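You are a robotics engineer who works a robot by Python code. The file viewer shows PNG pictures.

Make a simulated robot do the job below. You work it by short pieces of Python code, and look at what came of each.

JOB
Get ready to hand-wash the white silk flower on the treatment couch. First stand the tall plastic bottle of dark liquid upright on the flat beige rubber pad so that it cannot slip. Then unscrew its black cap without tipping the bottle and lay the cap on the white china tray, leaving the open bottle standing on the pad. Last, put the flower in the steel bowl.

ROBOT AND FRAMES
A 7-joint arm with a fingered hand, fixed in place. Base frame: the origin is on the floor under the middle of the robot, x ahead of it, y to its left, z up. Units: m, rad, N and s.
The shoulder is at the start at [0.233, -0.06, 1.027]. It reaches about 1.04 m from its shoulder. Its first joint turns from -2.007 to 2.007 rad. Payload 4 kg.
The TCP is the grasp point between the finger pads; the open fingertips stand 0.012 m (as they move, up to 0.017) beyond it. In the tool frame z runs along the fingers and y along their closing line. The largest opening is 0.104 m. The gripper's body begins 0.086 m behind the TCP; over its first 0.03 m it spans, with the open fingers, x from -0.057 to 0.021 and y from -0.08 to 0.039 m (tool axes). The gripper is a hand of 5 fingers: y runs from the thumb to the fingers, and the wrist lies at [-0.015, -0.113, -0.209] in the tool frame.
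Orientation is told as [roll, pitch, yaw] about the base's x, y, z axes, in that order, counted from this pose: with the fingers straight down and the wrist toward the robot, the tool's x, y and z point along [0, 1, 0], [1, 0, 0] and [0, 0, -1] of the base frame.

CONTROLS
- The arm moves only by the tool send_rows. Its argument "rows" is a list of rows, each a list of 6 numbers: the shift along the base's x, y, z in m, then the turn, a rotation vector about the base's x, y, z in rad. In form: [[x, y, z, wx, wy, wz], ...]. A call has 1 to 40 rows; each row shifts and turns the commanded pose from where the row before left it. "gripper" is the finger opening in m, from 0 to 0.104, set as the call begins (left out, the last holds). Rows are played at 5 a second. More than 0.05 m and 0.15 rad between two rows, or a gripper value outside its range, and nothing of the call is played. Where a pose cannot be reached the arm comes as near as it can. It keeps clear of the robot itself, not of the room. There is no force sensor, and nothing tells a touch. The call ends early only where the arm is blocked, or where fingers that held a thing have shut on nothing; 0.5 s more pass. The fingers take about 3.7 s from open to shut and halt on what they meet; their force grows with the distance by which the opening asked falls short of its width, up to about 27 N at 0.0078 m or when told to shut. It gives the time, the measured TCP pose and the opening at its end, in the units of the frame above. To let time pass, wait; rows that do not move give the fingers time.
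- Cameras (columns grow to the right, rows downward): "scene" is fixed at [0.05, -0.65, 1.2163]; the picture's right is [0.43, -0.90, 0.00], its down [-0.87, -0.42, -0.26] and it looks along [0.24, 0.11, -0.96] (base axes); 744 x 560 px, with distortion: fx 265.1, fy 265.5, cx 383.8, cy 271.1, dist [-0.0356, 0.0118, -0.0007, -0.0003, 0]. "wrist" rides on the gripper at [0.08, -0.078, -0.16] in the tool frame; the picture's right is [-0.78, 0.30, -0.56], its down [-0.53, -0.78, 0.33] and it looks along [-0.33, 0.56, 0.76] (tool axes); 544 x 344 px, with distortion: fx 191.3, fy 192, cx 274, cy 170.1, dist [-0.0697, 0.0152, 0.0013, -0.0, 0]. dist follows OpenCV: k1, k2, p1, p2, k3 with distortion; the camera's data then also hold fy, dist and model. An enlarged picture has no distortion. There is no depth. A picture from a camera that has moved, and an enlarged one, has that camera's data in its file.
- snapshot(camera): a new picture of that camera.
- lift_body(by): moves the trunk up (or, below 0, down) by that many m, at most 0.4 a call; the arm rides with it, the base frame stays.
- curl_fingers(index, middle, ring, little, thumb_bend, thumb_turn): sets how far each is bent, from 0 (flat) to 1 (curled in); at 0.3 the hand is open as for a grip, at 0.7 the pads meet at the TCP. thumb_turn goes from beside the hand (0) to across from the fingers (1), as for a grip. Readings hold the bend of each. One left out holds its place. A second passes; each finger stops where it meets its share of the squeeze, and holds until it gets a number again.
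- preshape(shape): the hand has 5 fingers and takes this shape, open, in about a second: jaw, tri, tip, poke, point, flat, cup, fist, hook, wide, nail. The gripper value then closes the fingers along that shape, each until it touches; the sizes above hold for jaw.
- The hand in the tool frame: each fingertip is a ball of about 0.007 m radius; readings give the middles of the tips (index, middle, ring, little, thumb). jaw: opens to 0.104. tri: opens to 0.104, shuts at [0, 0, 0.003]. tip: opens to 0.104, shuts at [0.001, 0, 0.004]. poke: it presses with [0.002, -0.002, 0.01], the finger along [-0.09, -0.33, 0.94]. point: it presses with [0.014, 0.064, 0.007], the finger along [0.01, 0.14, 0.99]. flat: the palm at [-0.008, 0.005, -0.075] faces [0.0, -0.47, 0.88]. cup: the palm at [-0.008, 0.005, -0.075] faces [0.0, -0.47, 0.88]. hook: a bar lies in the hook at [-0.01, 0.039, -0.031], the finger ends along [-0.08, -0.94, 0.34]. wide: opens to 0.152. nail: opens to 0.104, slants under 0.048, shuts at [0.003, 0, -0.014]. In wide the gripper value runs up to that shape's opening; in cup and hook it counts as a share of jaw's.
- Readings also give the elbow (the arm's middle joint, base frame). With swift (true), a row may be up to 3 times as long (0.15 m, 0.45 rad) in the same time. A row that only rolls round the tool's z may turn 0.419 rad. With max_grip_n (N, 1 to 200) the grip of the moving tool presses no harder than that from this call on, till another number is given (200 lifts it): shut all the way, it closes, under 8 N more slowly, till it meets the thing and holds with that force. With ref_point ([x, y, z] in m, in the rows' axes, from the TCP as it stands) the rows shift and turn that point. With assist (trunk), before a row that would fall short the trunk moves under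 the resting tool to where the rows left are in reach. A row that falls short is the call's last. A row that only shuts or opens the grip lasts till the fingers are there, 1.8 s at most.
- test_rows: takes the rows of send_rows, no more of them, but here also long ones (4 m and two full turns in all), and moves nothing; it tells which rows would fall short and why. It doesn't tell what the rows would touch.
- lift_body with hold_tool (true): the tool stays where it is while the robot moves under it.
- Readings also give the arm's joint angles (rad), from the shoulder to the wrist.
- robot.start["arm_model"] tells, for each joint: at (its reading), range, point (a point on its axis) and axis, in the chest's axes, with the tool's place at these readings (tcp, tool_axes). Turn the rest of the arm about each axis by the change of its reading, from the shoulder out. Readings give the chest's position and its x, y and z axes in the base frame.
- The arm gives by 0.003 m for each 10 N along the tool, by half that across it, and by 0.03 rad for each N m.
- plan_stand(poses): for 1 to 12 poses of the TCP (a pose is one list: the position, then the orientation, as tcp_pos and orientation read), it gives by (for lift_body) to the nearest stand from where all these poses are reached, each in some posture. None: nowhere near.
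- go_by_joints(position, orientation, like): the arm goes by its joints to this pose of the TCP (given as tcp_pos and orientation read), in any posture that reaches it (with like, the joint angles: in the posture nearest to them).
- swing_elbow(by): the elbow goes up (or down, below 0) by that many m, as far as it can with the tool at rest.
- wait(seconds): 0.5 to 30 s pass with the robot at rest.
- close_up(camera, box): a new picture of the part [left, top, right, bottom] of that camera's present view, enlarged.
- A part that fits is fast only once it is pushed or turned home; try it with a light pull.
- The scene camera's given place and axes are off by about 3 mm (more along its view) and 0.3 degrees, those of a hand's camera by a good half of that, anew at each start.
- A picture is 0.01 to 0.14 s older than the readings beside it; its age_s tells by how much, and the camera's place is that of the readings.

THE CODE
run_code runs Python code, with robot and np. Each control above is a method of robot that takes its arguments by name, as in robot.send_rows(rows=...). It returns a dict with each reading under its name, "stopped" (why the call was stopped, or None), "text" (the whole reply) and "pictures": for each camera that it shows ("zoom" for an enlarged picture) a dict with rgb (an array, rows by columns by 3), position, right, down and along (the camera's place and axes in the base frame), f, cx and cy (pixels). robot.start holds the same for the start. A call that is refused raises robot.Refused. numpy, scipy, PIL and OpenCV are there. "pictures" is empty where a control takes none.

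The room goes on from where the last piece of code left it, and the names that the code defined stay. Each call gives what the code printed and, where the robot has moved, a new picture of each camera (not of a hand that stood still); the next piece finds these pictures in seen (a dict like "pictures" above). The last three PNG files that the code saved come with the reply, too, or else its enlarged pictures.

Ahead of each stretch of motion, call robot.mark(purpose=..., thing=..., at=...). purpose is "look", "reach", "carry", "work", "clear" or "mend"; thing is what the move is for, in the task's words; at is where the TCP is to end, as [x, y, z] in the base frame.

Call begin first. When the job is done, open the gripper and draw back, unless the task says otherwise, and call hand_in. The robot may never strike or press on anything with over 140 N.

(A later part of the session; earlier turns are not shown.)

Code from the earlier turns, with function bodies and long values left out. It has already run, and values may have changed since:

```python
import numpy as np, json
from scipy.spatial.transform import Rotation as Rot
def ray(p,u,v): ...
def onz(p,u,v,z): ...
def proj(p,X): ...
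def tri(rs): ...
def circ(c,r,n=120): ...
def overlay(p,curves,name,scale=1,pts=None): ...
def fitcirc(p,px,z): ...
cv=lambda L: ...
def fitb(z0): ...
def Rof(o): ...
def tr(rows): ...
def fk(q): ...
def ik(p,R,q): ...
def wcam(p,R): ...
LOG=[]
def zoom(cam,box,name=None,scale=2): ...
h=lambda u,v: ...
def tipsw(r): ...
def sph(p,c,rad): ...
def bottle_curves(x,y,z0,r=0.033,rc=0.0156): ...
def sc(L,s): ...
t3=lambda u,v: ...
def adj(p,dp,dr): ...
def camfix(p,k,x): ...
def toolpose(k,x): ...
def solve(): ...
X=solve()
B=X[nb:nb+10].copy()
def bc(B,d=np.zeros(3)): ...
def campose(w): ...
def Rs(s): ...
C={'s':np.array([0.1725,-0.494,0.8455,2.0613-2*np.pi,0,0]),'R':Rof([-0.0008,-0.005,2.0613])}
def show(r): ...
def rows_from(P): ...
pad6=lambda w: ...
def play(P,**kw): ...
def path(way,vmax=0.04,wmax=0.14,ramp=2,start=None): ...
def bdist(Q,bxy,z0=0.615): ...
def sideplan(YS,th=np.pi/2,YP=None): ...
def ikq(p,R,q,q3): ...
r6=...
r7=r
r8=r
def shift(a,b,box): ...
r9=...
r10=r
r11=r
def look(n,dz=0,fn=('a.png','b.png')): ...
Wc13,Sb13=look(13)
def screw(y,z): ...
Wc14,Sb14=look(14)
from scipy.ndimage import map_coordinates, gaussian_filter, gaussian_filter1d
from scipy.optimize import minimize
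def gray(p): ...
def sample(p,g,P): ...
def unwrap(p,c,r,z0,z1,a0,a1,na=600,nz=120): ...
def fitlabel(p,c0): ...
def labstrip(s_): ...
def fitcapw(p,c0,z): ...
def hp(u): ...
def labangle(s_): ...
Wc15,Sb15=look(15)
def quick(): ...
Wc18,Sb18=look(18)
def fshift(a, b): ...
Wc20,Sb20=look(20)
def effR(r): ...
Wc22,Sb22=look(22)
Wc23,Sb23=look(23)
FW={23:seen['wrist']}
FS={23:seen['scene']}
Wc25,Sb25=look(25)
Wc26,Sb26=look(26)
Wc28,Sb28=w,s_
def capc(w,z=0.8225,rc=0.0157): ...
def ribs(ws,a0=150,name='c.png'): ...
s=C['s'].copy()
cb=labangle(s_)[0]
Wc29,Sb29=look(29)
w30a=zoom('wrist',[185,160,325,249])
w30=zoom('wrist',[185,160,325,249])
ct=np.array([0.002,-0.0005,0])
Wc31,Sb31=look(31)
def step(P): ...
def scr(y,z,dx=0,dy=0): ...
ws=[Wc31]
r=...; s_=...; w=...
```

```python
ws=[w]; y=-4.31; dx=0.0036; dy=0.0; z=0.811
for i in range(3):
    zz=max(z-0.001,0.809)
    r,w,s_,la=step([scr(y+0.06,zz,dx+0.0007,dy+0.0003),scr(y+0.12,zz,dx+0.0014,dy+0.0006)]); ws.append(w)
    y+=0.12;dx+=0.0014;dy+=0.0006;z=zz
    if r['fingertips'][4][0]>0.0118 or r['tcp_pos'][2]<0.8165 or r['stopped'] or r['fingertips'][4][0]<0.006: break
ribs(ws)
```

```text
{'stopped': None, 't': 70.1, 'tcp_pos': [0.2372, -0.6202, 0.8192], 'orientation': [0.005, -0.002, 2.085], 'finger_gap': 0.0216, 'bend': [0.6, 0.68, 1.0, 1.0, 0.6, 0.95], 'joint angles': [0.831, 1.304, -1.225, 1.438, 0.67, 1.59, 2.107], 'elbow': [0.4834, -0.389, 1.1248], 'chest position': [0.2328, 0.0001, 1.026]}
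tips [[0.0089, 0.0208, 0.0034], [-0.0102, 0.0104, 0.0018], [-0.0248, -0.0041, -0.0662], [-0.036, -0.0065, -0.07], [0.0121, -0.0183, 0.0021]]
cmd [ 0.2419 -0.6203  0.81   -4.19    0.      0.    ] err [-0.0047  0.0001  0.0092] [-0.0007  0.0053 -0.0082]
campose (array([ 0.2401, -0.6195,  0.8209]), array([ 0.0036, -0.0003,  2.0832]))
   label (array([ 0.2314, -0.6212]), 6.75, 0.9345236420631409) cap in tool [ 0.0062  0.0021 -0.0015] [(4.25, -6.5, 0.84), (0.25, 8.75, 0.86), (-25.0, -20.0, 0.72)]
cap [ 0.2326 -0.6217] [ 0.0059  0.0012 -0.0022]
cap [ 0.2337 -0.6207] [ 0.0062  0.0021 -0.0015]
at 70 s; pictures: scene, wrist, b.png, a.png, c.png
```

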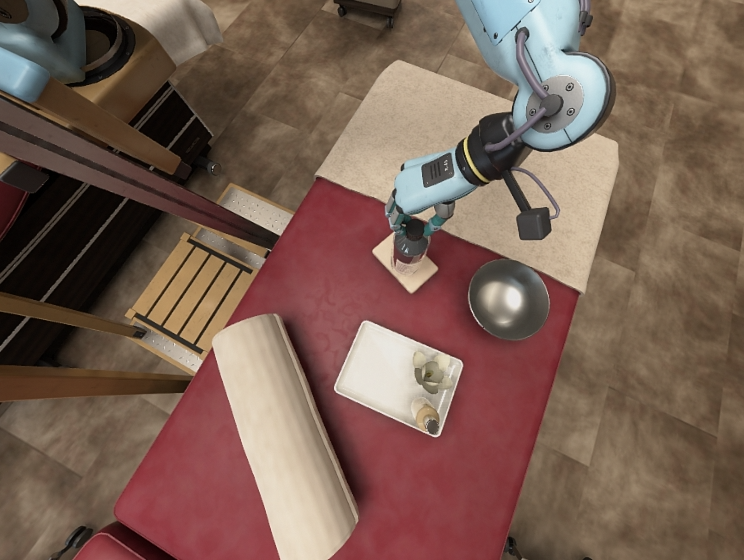

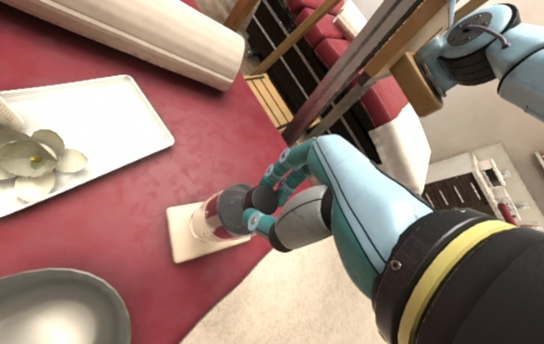

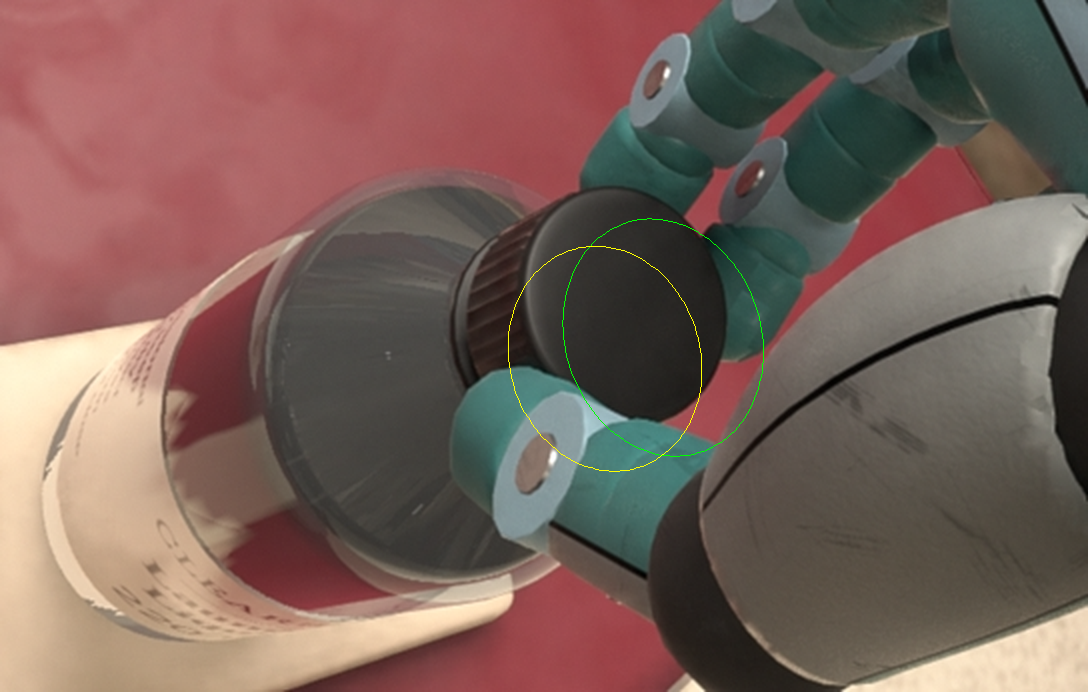

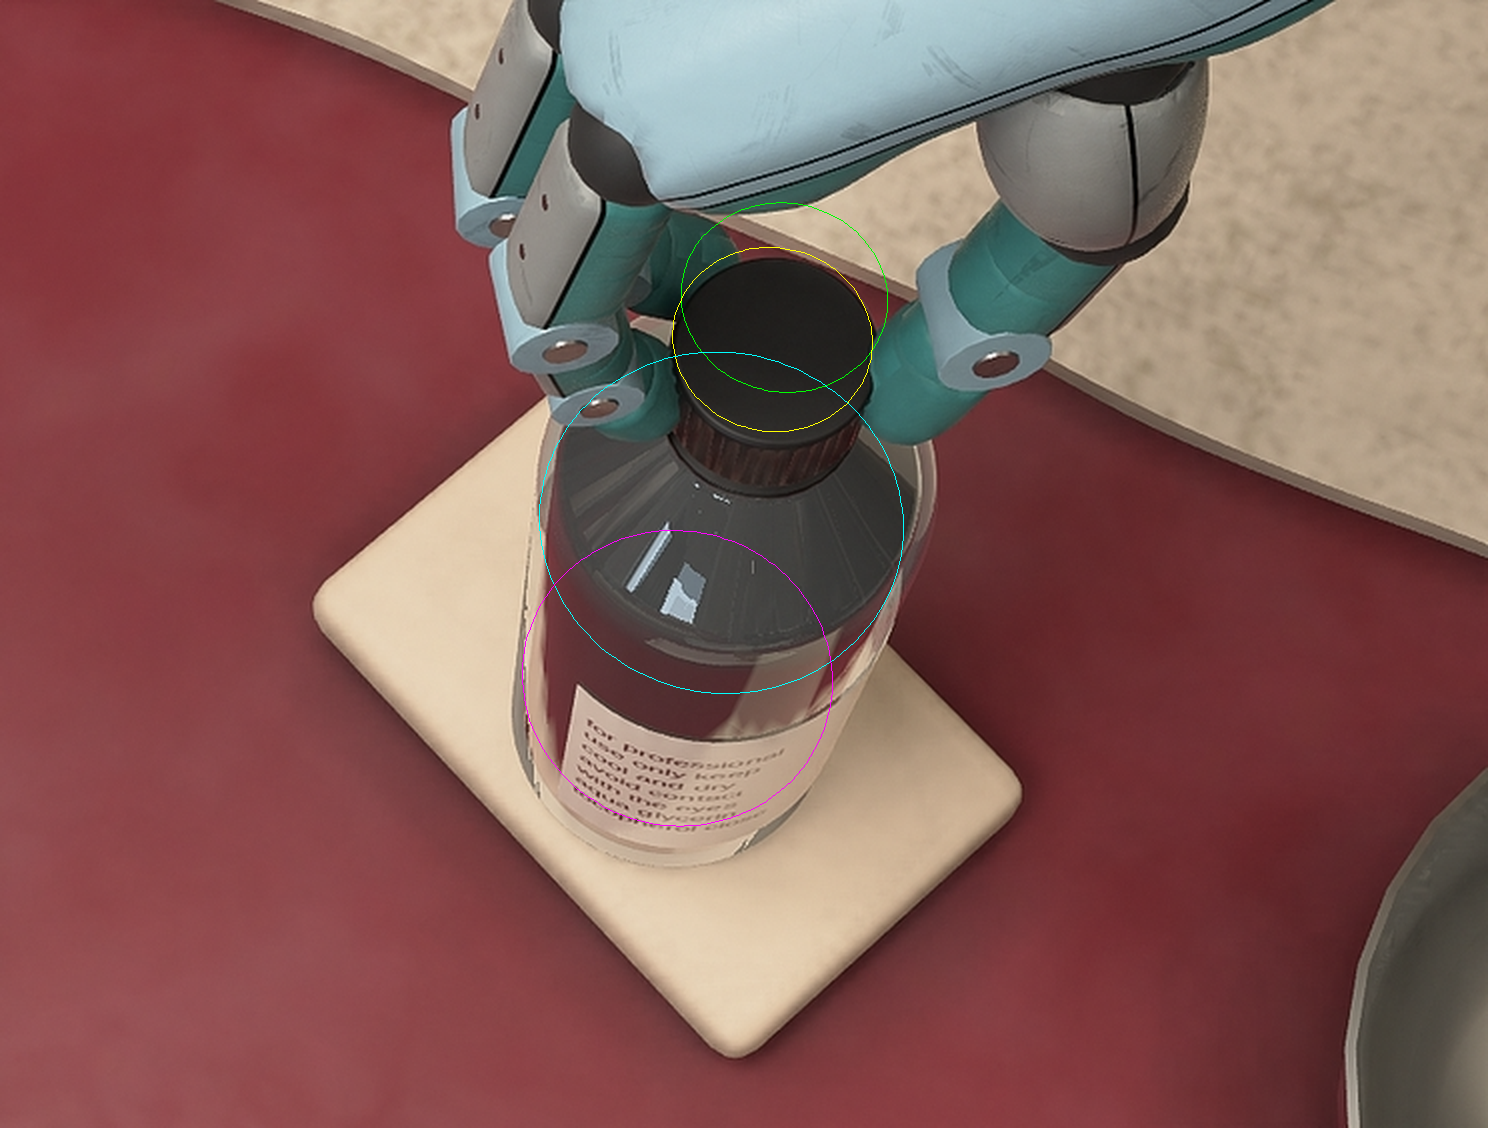

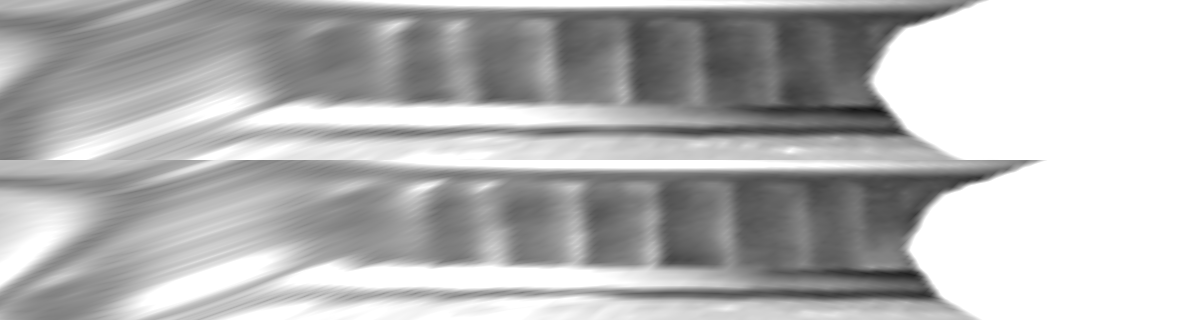

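```python
FW[34]=seen['wrist']; FS[34]=seen['scene']; Sb34=s_; Wc34=w
def edgefit(s_,z,r,a0,a1,sign,c0,mode='rad',clip=25):
    p=camfix(s_,'s',X); g=gaussian_filter(gray(p),0.8); a=np.radians(np.linspace(a0,a1,100))
    def f(c):
        P=lambda rr:np.stack([c[0]+rr*np.cos(a),c[1]+rr*np.sin(a),np.full(100,z)],-1)
        if mode=='rad': return -np.mean(np.clip(sign*(sample(p,g,P(r+0.0004))-sample(p,g,P(r-0.0004))),-clip,clip))
    best=min(((f(c0+np.array([i,j])*0.0003),i,j) for i in range(-7,8) for j in range(-7,8))); c=c0+np.array(best[1:])*0.0003
    o=minimize(f,c,method='Nelder-Mead',options={'initial_simplex':c+np.array([[0,0],[2e-4,0],[0,2e-4]]),'xatol':1e-5}); return o.x,o.fun
for n,s_ in [(13,Sb13),(14,Sb14),(15,Sb15),(18,Sb18),(20,Sb20),(22,Sb22),(23,Sb23),(25,Sb25),(26,Sb26),(28,Sb28),(29,Sb29),(31,Sb31),(34,Sb34)]:
    c=labstrip(s_)[0]; ring,f1=edgefit(s_,0.8045,0.0157,120,250,1,c); lb,f2=edgefit(s_,B[7]+0.0187,B[2],140,240,-1,c)
    print(n,c,'ring',((ring-c)*1000).round(1),round(f1),'label bottom',((lb-c)*1000).round(1),round(f2))
print()
for r_ in LOG[-24:]: print(r_['t'],r_['joint angles'],r_['chest position'],r_['chest axes'][2])
```

```text
13 [ 0.2394 -0.6176] ring [-0.9  0. ] -24 label bottom [0.7 0.8] -14
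14 [ 0.2365 -0.619 ] ring [-0.8 -0.3] -20 label bottom [0.5 0.7] -14
15 [ 0.2393 -0.6182] ring [-1.   0.1] -19 label bottom [0.6 0.7] -14
18 [ 0.2387 -0.6175] ring [-0.2 -0.7] -16 label bottom [0.5 0.9] -14
20 [ 0.242  -0.6179] ring [-0.3 -0.9] -16 label bottom [0.6 1. ] -14
22 [ 0.2409 -0.6197] ring [-0.6 -0.3] -21 label bottom [0.7 0.7] -14
23 [ 0.2411 -0.6199] ring [-0.9 -0. ] -24 label bottom [0.5 0.8] -15
25 [ 0.2412 -0.6194] ring [-1.   0.1] -24 label bottom [0.6 0.9] -14
26 [ 0.2387 -0.619 ] ring [-1.1 -0.6] -20 label bottom [0.8 1.8] -14
28 [ 0.2358 -0.62  ] ring [-0.7 -0.3] -20 label bottom [0. 2.] -12
29 [ 0.2351 -0.6203] ring [-1.   0.4] -24 label bottom [0.3 1.4] -12
31 [ 0.2339 -0.6206] ring [-0.9  0.4] -24 label bottom [0.3 1. ] -11
34 [ 0.2314 -0.6212] ring [-0.8  0.2] -22 label bottom [ 0.1 -0. ] -8

36.9 [0.976, 1.307, -1.196, 1.36, 0.899, 1.84, 2.621] [0.2329, -0.0008, 1.0255] [0.0008, -0.0014, 1.0]
39.0 [0.827, 1.293, -1.206, 1.45, 0.658, 1.567, 2.108] [0.2329, -0.0006, 1.0257] [0.0008, -0.0012, 1.0]
40.4 [0.805, 1.288, -1.203, 1.471, 0.628, 1.513, 2.037] [0.2328, -0.0004, 1.0257] [0.0007, -0.001, 1.0]
41.8 [0.742, 1.276, -1.213, 1.548, 0.592, 1.365, 1.862] [0.2327, -0.0002, 1.0259] [0.0007, -0.0008, 1.0]
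42.6 [0.74, 1.278, -1.213, 1.55, 0.592, 1.363, 1.862] [0.2328, -0.0002, 1.0259] [0.0007, -0.0008, 1.0]
43.4 [0.74, 1.274, -1.213, 1.548, 0.59, 1.363, 1.857] [0.2329, -0.0006, 1.0257] [0.0008, -0.0012, 1.0]
45.0 [0.737, 1.272, -1.213, 1.552, 0.588, 1.361, 1.855] [0.2329, -0.0006, 1.0258] [0.0009, -0.0012, 1.0]
46.2 [0.738, 1.272, -1.213, 1.55, 0.588, 1.361, 1.855] [0.2329, -0.0006, 1.0258] [0.0009, -0.0013, 1.0]
47.2 [0.738, 1.272, -1.213, 1.55, 0.588, 1.363, 1.855] [0.2329, -0.0006, 1.0258] [0.0009, -0.0013, 1.0]
50.8 [0.974, 1.311, -1.204, 1.356, 0.904, 1.847, 2.62] [0.233, -0.0007, 1.0252] [0.0008, -0.0014, 1.0]
52.6 [0.974, 1.311, -1.204, 1.358, 0.904, 1.845, 2.62] [0.233, -0.0008, 1.0252] [0.0008, -0.0014, 1.0]
53.7 [0.977, 1.314, -1.201, 1.354, 0.908, 1.841, 2.621] [0.2337, -0.0012, 1.0254] [0.0006, -0.0008, 1.0]
55.0 [0.888, 1.321, -1.218, 1.386, 0.749, 1.702, 2.286] [0.2336, -0.0009, 1.0255] [0.0006, -0.0005, 1.0]
56.2 [0.887, 1.321, -1.22, 1.386, 0.747, 1.702, 2.286] [0.2337, -0.0009, 1.0255] [0.0006, -0.0005, 1.0]
57.1 [0.848, 1.314, -1.22, 1.421, 0.693, 1.621, 2.166] [0.2336, -0.001, 1.0255] [0.0006, -0.0005, 1.0]
57.9 [0.813, 1.304, -1.216, 1.459, 0.651, 1.534, 2.049] [0.2336, -0.0009, 1.0255] [0.0006, -0.0005, 1.0]
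59.1 [0.836, 1.306, -1.216, 1.433, 0.672, 1.59, 2.124] [0.2338, -0.0016, 1.0254] [0.0007, -0.0012, 1.0]
62.6 [0.984, 1.307, -1.215, 1.347, 0.902, 1.861, 2.613] [0.2337, -0.0017, 1.0251] [0.0007, -0.0014, 1.0]
64.6 [0.983, 1.307, -1.213, 1.349, 0.904, 1.859, 2.611] [0.2337, -0.0017, 1.0251] [0.0008, -0.0015, 1.0]
65.6 [0.984, 1.307, -1.213, 1.349, 0.904, 1.859, 2.611] [0.2337, -0.0017, 1.0251] [0.0008, -0.0015, 1.0]
66.7 [0.984, 1.309, -1.211, 1.349, 0.906, 1.855, 2.613] [0.2336, -0.0014, 1.0252] [0.0007, -0.0011, 1.0]
68.4 [0.895, 1.316, -1.227, 1.381, 0.756, 1.724, 2.304] [0.233, 0.0001, 1.026] [0.0007, -0.0006, 1.0]
69.2 [0.864, 1.309, -1.227, 1.408, 0.71, 1.658, 2.199] [0.2329, 0.0001, 1.026] [0.0006, -0.0005, 1.0]
70.1 [0.831, 1.304, -1.225, 1.438, 0.67, 1.59, 2.107] [0.2328, 0.0001, 1.026] [0.0005, -0.0005, 1.0]
at 70 s; pictures: none, as the robot has not moved
```

```python
for r_ in [r6,r7,r8,r9,r10,r11]: print(r_['t'],r_['chest axes'][2])
PALM=np.array([-0.008,0.005,-0.075]); PHI=-np.arctan2(0.47,0.88)
def palm(y,z,c):
    s=np.array([0,0,0,y,0,PHI]); s[:3]=np.r_[c,z]-Rs(s)@PALM; return s
cb=np.array([0.232,-0.6215])
for y0 in [-4.4,-4.2,-4.0,-3.7]:
    up=C['s'].copy(); up[2]=0.84
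    P=[up,palm(y0,0.86,cb),palm(y0,0.823,cb),palm(y0,0.80,cb)]+[palm(y0+0.25*i,0.80,cb) for i in range(1,7)]
    q=np.array(LOG[-1]['joint angles']); Q=[]
    for s in P: q=ik(s[:3],Rs(s),q); Q.append(q)
    print(y0,P[2].round(3),Q[3].round(2),Q[-1].round(2),tr(rows_from(P)).split('\n')[0])
```

```text
19.4 [0.0009, -0.0006, 1.0]
22.2 [0.0009, -0.0006, 1.0]
23.5 [0.001, -0.0007, 1.0]
26.4 [0.001, -0.0011, 1.0]
27.6 [0.0008, -0.0006, 1.0]
28.9 [0.001, -0.0009, 1.0]
-4.4 [ 0.215 -0.595  0.754 -4.4    0.    -0.491] [ 1.06  1.6  -1.12  1.    0.56  2.03  2.34] [ 0.49  1.56 -1.15  1.79  0.25  0.55  1.66] every row is in reach
-4.2 [ 0.21  -0.598  0.754 -4.2    0.    -0.491] [ 0.98  1.6  -1.14  1.07  0.48  1.9   2.21] [ 0.45  1.55 -1.13  1.9   0.24  0.3   1.59] every row is in reach
-4.0 [ 0.206 -0.603  0.754 -4.     0.    -0.491] [ 0.9   1.6  -1.16  1.16  0.41  1.73  2.09] [ 0.44  1.53 -1.11  2.    0.22  0.03  1.52] every row is in reach
-3.7 [ 0.202 -0.612  0.754 -3.7    0.    -0.491] [ 0.76  1.6  -1.18  1.32  0.35  1.46  1.94] [ 0.47  1.51 -1.08  2.12  0.17 -0.38  1.44] every row is in reach
at 70 s; pictures: scene, wrist
```

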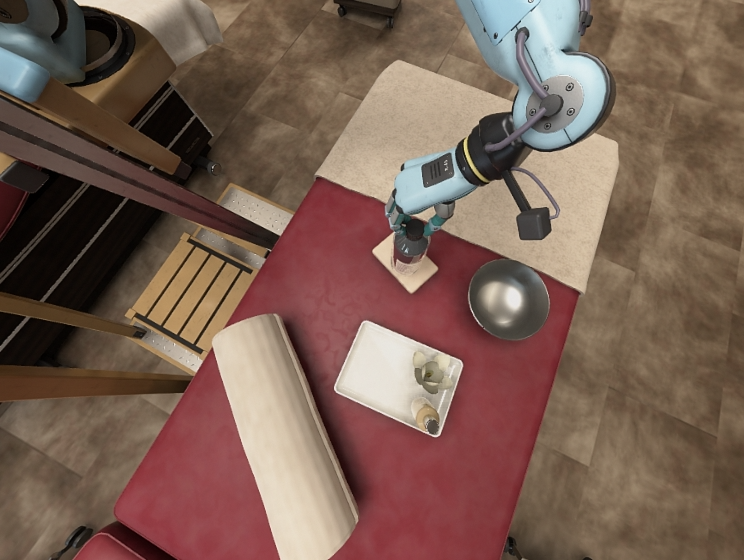

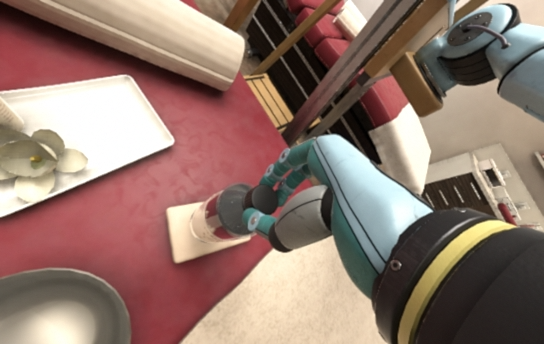

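```python
robot.mark(purpose='mend',thing='black cap (let go, to loosen it with the palm)',at=[0.238,-0.621,0.842])
r=play([scr(-4.27,0.8115,0.0042,0.0004),scr(-4.37,0.8145,0.003,0.0002),scr(-4.43,0.818,0.0025,0.0),scr(-4.43,0.820,0.0025,0.0)])
print(labangle(quick()))
s=C['s'].copy(); up=s.copy(); up[2]=0.842; up[3]=-4.35; up[5]=-0.12
r=play([s]*4+list(path([up],vmax=0.01,ramp=1)),gripper=0.06)
r=robot.preshape(shape='flat'); show(r)
Wc35,Sb35=look(35); la=labangle(Sb35); print(la)
```

```text
{'stopped': None, 't': 71.4, 'tcp_pos': [0.2379, -0.6232, 0.8218], 'orientation': [0.001, -0.004, 1.851], 'finger_gap': 0.0213, 'bend': [0.59, 0.66, 1.0, 1.0, 0.6, 0.98], 'joint angles': [0.895, 1.307, -1.218, 1.381, 0.737, 1.714, 2.288], 'elbow': [0.462, -0.408, 1.1212], 'chest position': [0.2337, -0.0012, 1.026]}
tips [[0.0077, 0.021, 0.0043], [-0.0117, 0.0132, 0.0033], [-0.0248, -0.0041, -0.0662], [-0.036, -0.0065, -0.07], [0.0069, -0.0185, 0.002]]
cmd [ 0.2397 -0.6213  0.82   -4.43    0.      0.    ] err [-0.0018 -0.0019  0.0018] [ 0.0036  0.0021 -0.0022]
(array([ 0.2323, -0.6207]), 6.25, 0.8913393020629883)
{'stopped': None, 't': 74.5, 'tcp_pos': [0.2384, -0.623, 0.8412], 'orientation': [0.004, -0.118, 1.936], 'finger_gap': 0.0593, 'bend': [0.47, 0.47, 0.95, 0.96, 0.48, 1.0], 'joint angles': [0.906, 1.318, -1.22, 1.297, 0.628, 1.799, 2.244], 'elbow': [0.4593, -0.4123, 1.1184], 'chest position': [0.2337, -0.0013, 1.0261]}
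tips [[0.0096, 0.0372, 0.0038], [-0.0087, 0.0366, 0.0036], [-0.0252, -0.0072, -0.0565], [-0.0369, -0.0079, -0.0626], [0.0008, -0.038, 0.0028]]
cmd [ 0.2397 -0.6213  0.842  -4.35    0.     -0.12  ] err [-0.0013 -0.0017 -0.0008] [-0.0033  0.003   0.0033]
{'stopped': None, 't': 75.4, 'tcp_pos': [0.2385, -0.622, 0.8422], 'orientation': [0.006, -0.118, 1.936], 'finger_gap': 0.0962, 'bend': [0.03, 0.05, 0.08, 0.16, 0.34, 0.23], 'joint angles': [0.906, 1.318, -1.22, 1.299, 0.627, 1.799, 2.244], 'elbow': [0.4593, -0.4123, 1.1184], 'chest position': [0.2337, -0.0013, 1.0261]}
tips [[0.011, 0.0919, -0.0204], [-0.0104, 0.099, -0.0128], [-0.0318, 0.0894, -0.0159], [-0.0561, 0.0665, -0.0275], [0.0455, 0.0519, -0.0452]]
cmd [ 0.2397 -0.6213  0.842  -4.35    0.     -0.12  ] err [-0.0012 -0.0007  0.0002] [-0.004   0.0049  0.0035]
campose (array([ 0.238 , -0.6221,  0.8425]), array([ 0.0027, -0.1157,  1.9354]))
(array([ 0.2316, -0.6207]), 5.5, 0.9397725462913513)
at 75 s; pictures: scene, wrist, b.png, a.png
```

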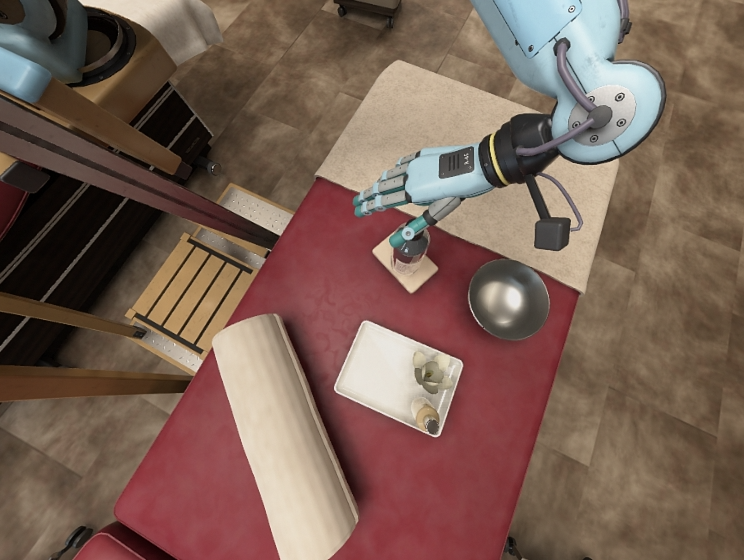

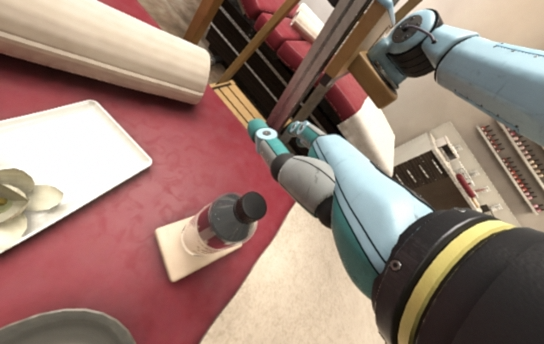

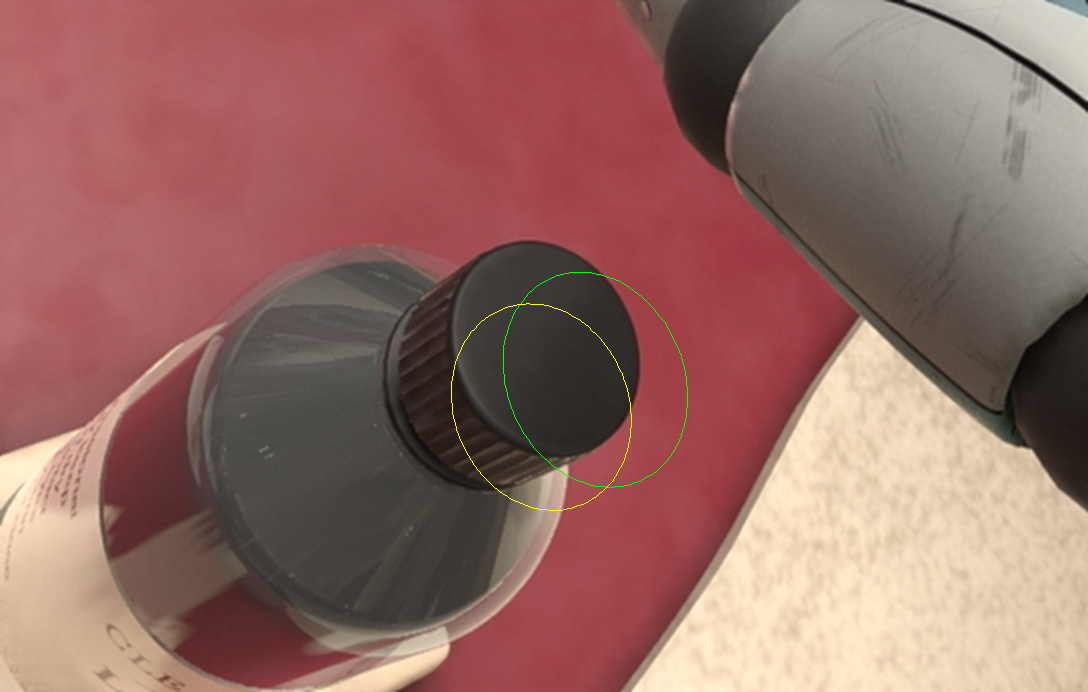

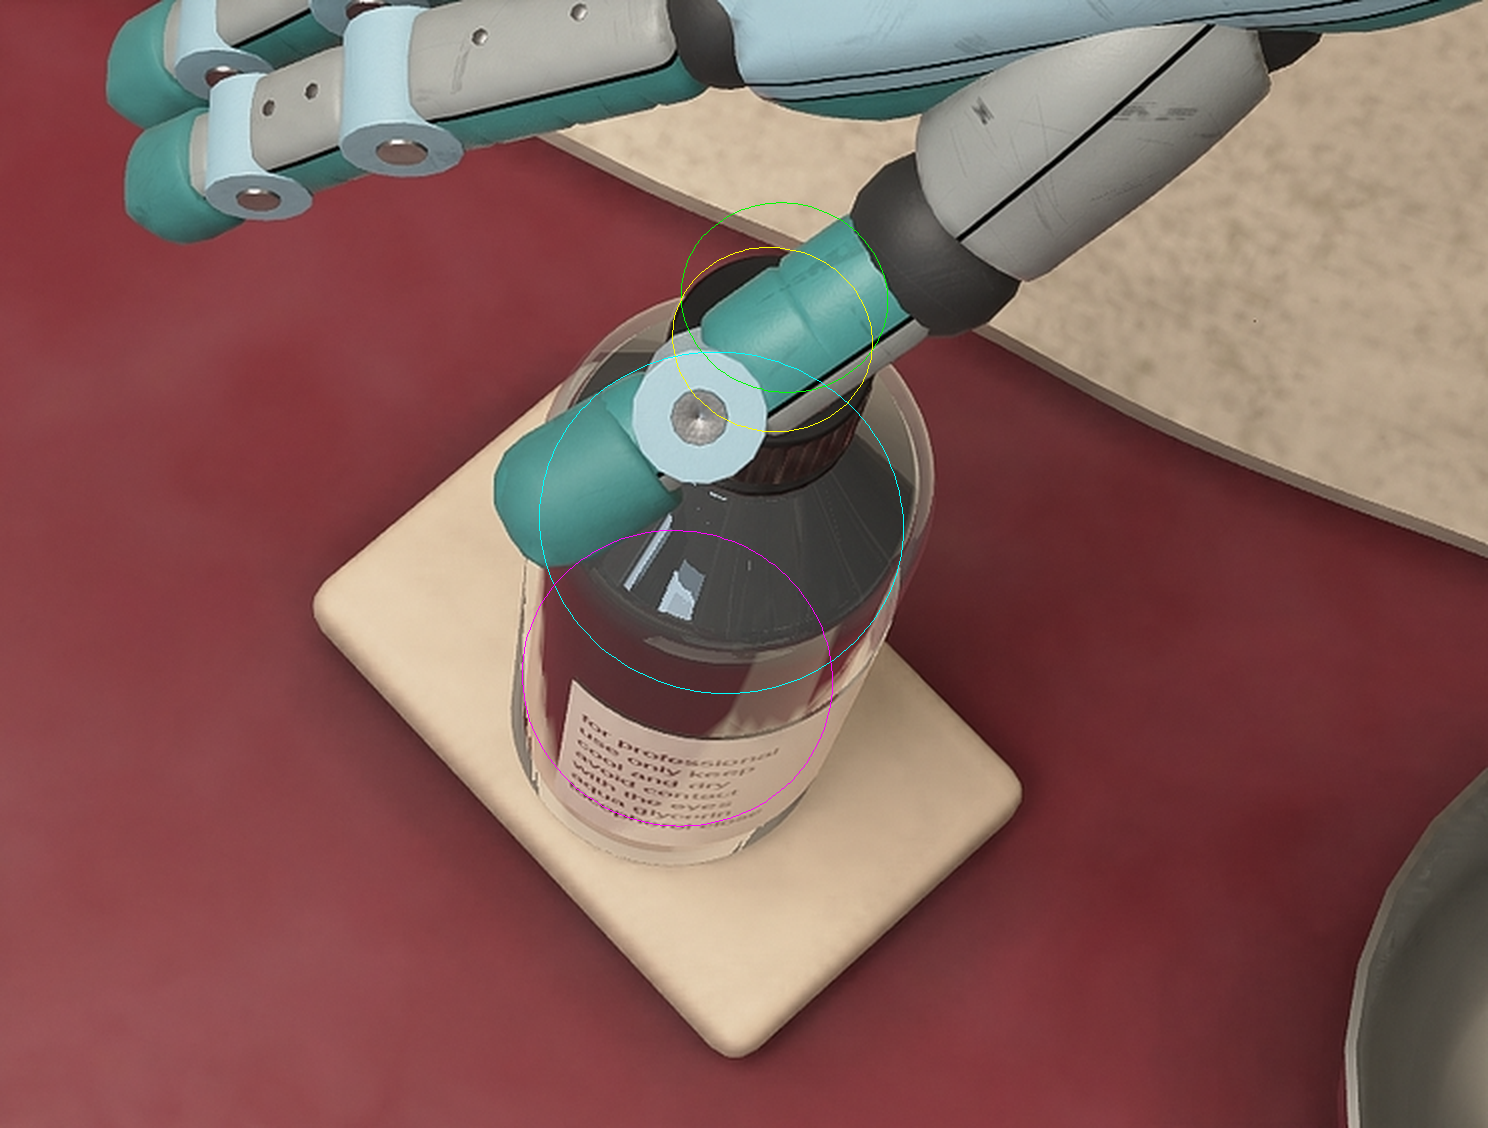

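```python
PALM=np.array([-0.013,0.005,-0.075]); cb=np.array([0.2326,-0.6204])
tg=palm(-4.25,0.835,cb)
robot.mark(purpose='reach',thing='black cap (with the flat palm)',at=[float(v) for v in palm(-4.25,0.823,cb)[:3]])
r=play(path([tg],vmax=0.02,ramp=2))
def lookp():
    w=zoom('wrist',[200,130,400,300]); s_=zoom('scene',[345,195,479,300])
    c=camfix(w,0,X); cp=campose(w); Rw=Rof(cp[1]); pc_=cp[0]+Rw@PALM
    d_=np.r_[0.2316-B[0],-0.621-B[1],0.0187]
    overlay(c,bc(B,d_)[:1]+[circ(pc_,0.0157)],'b.png',3); overlay(camfix(s_,'s',X),bc(B,d_),'a.png',2)
    rr=LOG[-1]; print('palm',pc_,np.array(rr['tcp_pos'])+Rof(rr['orientation'])@PALM,'roterr',Rot.from_matrix(Rw@C['R'].T).as_rotvec(),'gauge',rr['chest axes'][2]); return w,s_
Wc36,Sb36=lookp()
```

```text
{'stopped': None, 't': 77.2, 'tcp_pos': [0.2059, -0.5993, 0.7665], 'orientation': [0.004, -0.492, 2.032], 'finger_gap': 0.0, 'bend': [0.03, 0.0, 0.0, 0.0, 0.7, 0.0], 'joint angles': [0.988, 1.552, -1.171, 1.1, 0.459, 1.939, 2.19], 'elbow': [0.4351, -0.4334, 1.0174], 'chest position': [0.2338, -0.0014, 1.0256]}
tips [[0.011, 0.0908, -0.0189], [-0.0095, 0.1054, -0.0187], [-0.0317, 0.0977, -0.024], [-0.0553, 0.0768, -0.0367], [0.0401, 0.0558, -0.0465]]
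cmd [ 0.2072 -0.5985  0.7665 -4.25    0.     -0.4905] err [-0.0013 -0.0008  0.    ] [-0.0003  0.0038  0.0007]
palm [ 0.2315 -0.6207  0.8346] [ 0.2316 -0.6211  0.8349] roterr [-0.0016  0.0019  0.0012] gauge [0.0008, -0.0015, 1.0]
at 77 s; pictures: scene, wrist, b.png, a.png
```

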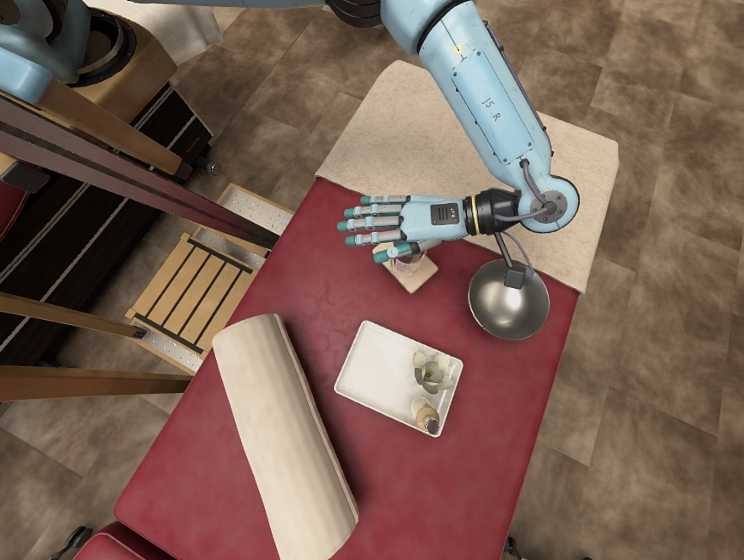

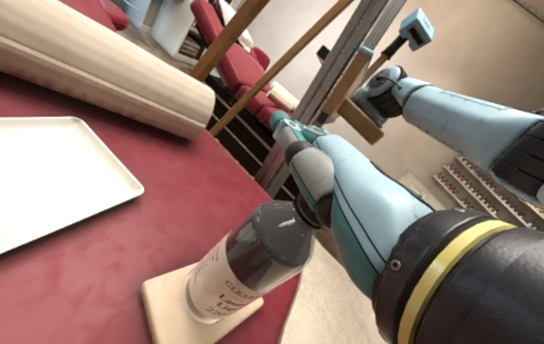

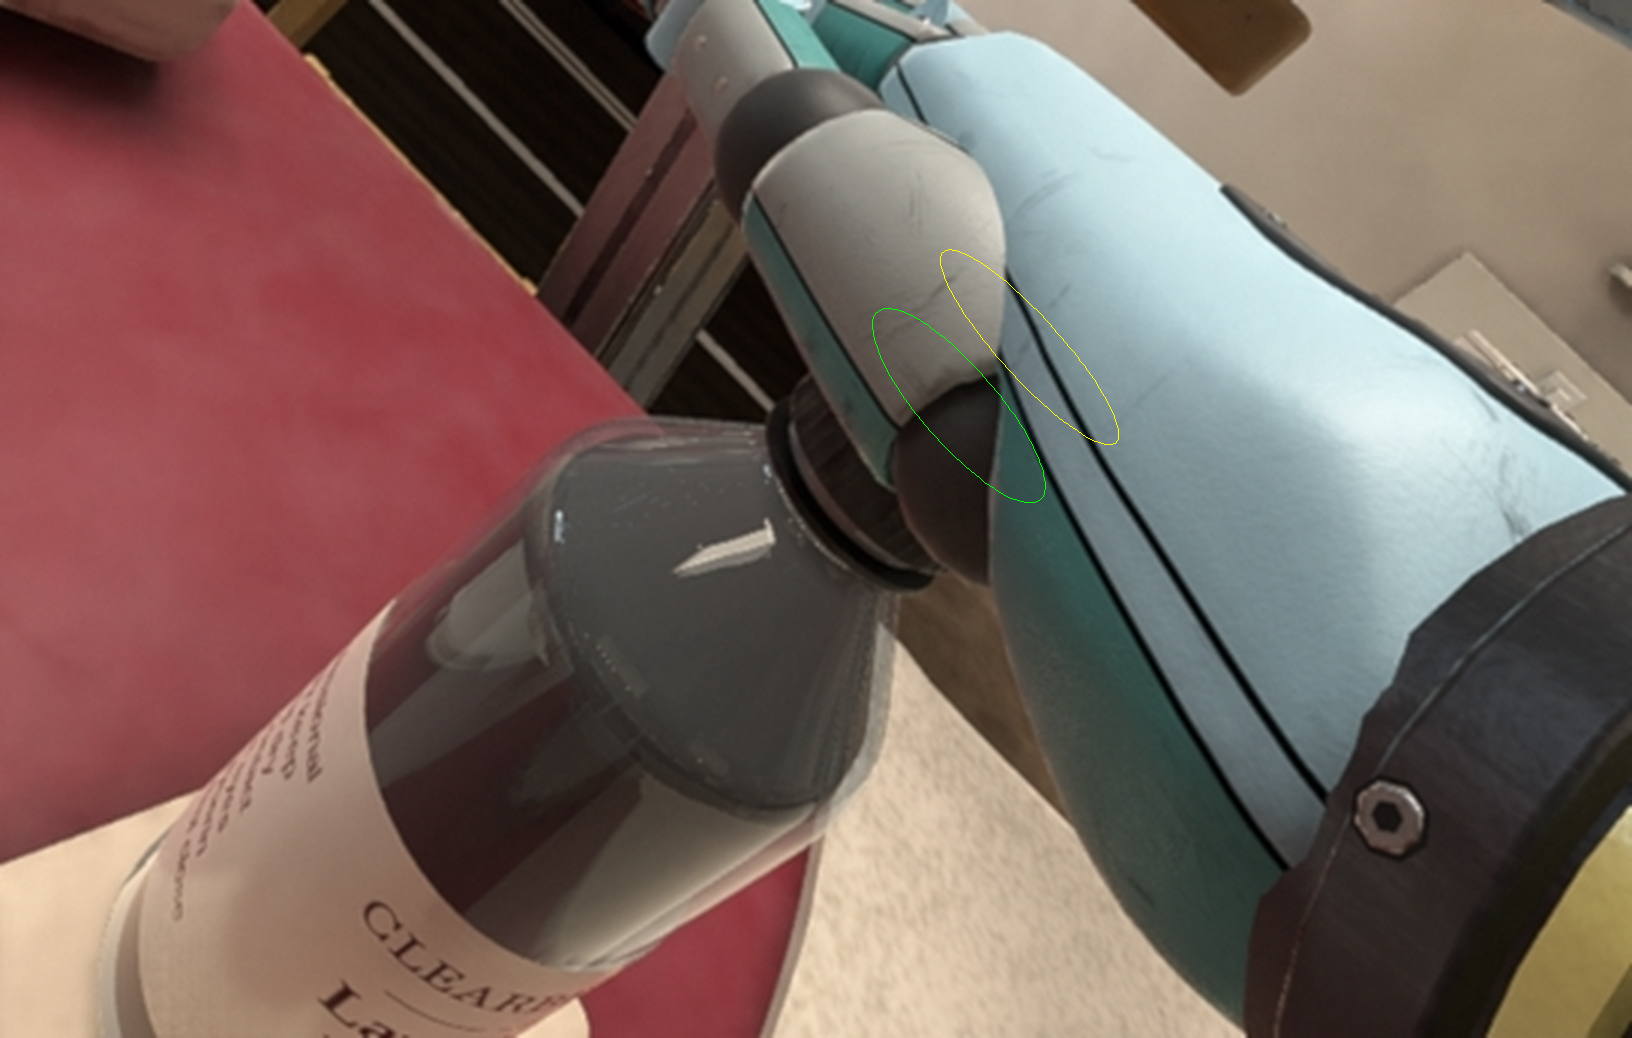

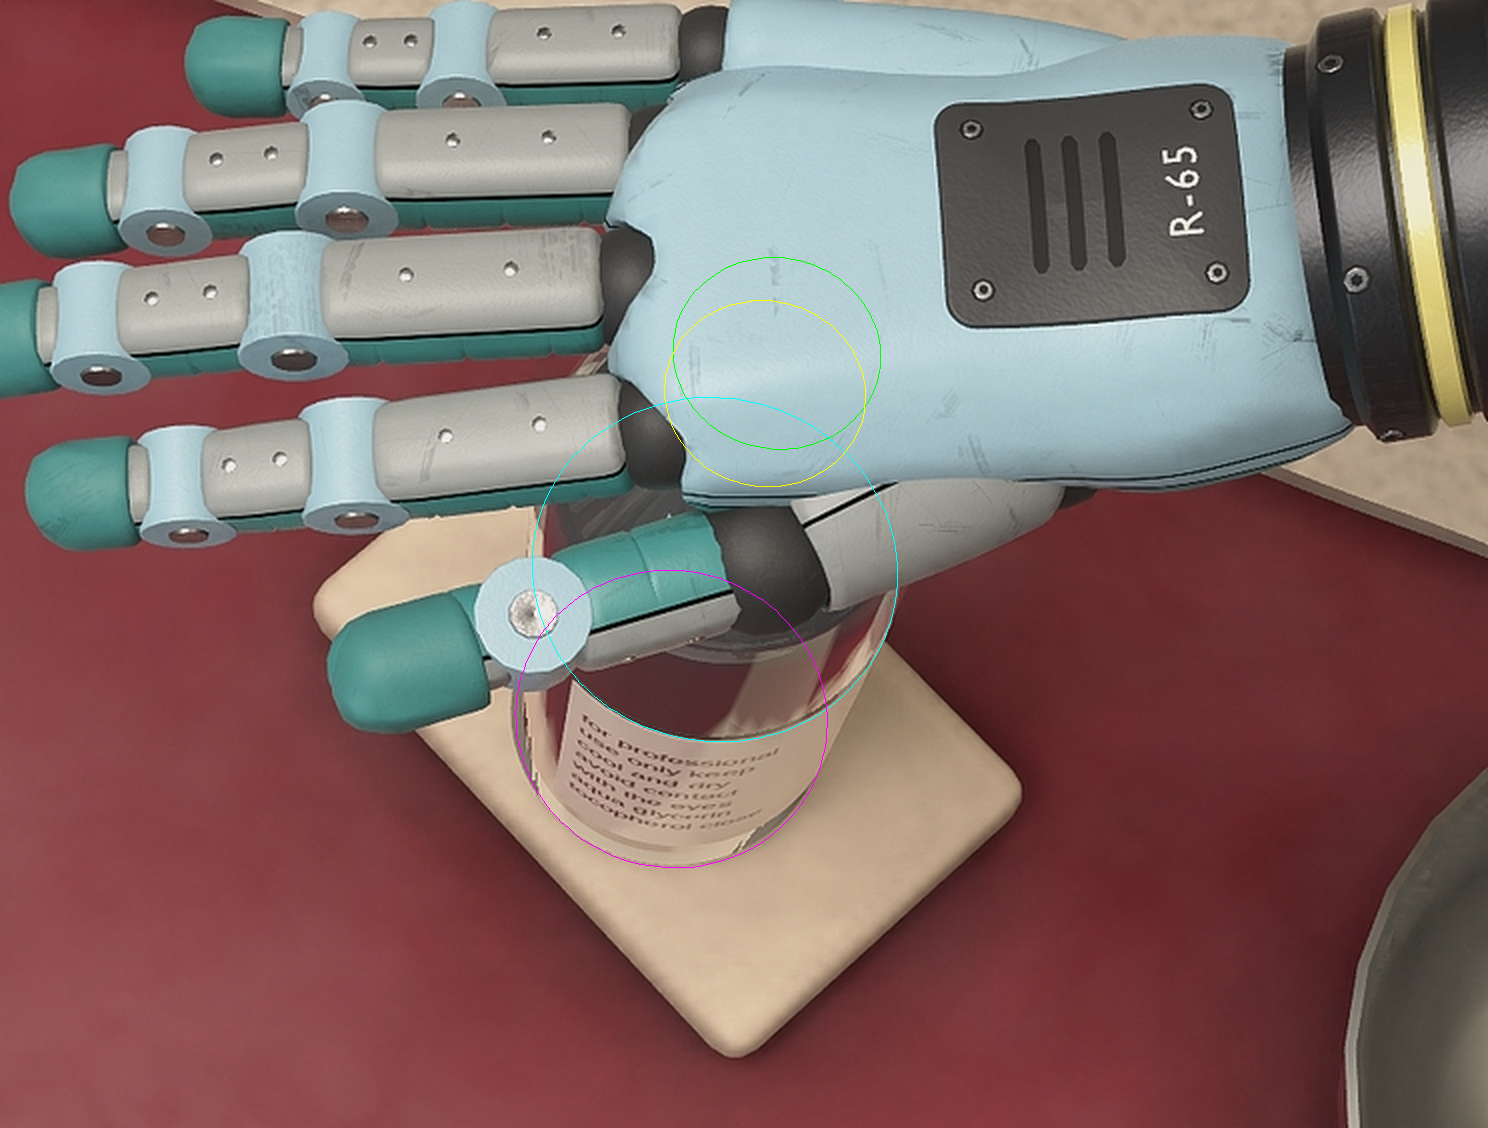

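```python
REF=labstrip(Sb36)[1]
def labstrip(s_):
    p=camfix(s_,'s',X); c=fitlabel(p,np.array([0.233,-0.620])); return c,unwrap(p,c,B[2],0.652,0.728,np.radians(115),np.radians(265),1200,200)
REF=labstrip(Sb36)[1]; print(labangle(Sb36))
robot.mark(purpose='work',thing='black cap (press with the palm and twist loose)',at=[float(v) for v in palm(-3.6,0.823,cb)[:3]])
r=play([palm(-4.25,z,cb) for z in [0.831,0.827,0.824,0.8215,0.819]])
Wc37,Sb37=lookp(); print(labangle(Sb37))
```

```text
(array([ 0.2316, -0.6207]), 0.0, 0.9999999403953552)
{'stopped': None, 't': 78.8, 'tcp_pos': [0.2049, -0.6, 0.7527], 'orientation': [0.002, -0.487, 2.033], 'finger_gap': 0.0, 'bend': [0.03, 0.0, 0.0, 0.0, 0.7, 0.0], 'joint angles': [0.993, 1.569, -1.161, 1.091, 0.476, 1.929, 2.208], 'elbow': [0.4328, -0.4348, 1.0094], 'chest position': [0.2337, -0.0012, 1.0256]}
tips [[0.0117, 0.0927, -0.0196], [-0.0095, 0.1054, -0.0187], [-0.0317, 0.0977, -0.024], [-0.0553, 0.0768, -0.0367], [0.0401, 0.0558, -0.0465]]
cmd [ 0.2072 -0.5985  0.7505 -4.25    0.     -0.4905] err [-0.0023 -0.0015  0.0022] [-0.004  -0.      0.0008]
palm [ 0.2317 -0.6202  0.8217] [ 0.2303 -0.6216  0.8213] roterr [-0.005   0.0013 -0.001 ] gauge [0.0007, -0.0013, 1.0]
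(array([ 0.2316, -0.6207]), 0.125, 0.9488748908042908)
at 79 s; pictures: scene, wrist, b.png, a.png
```

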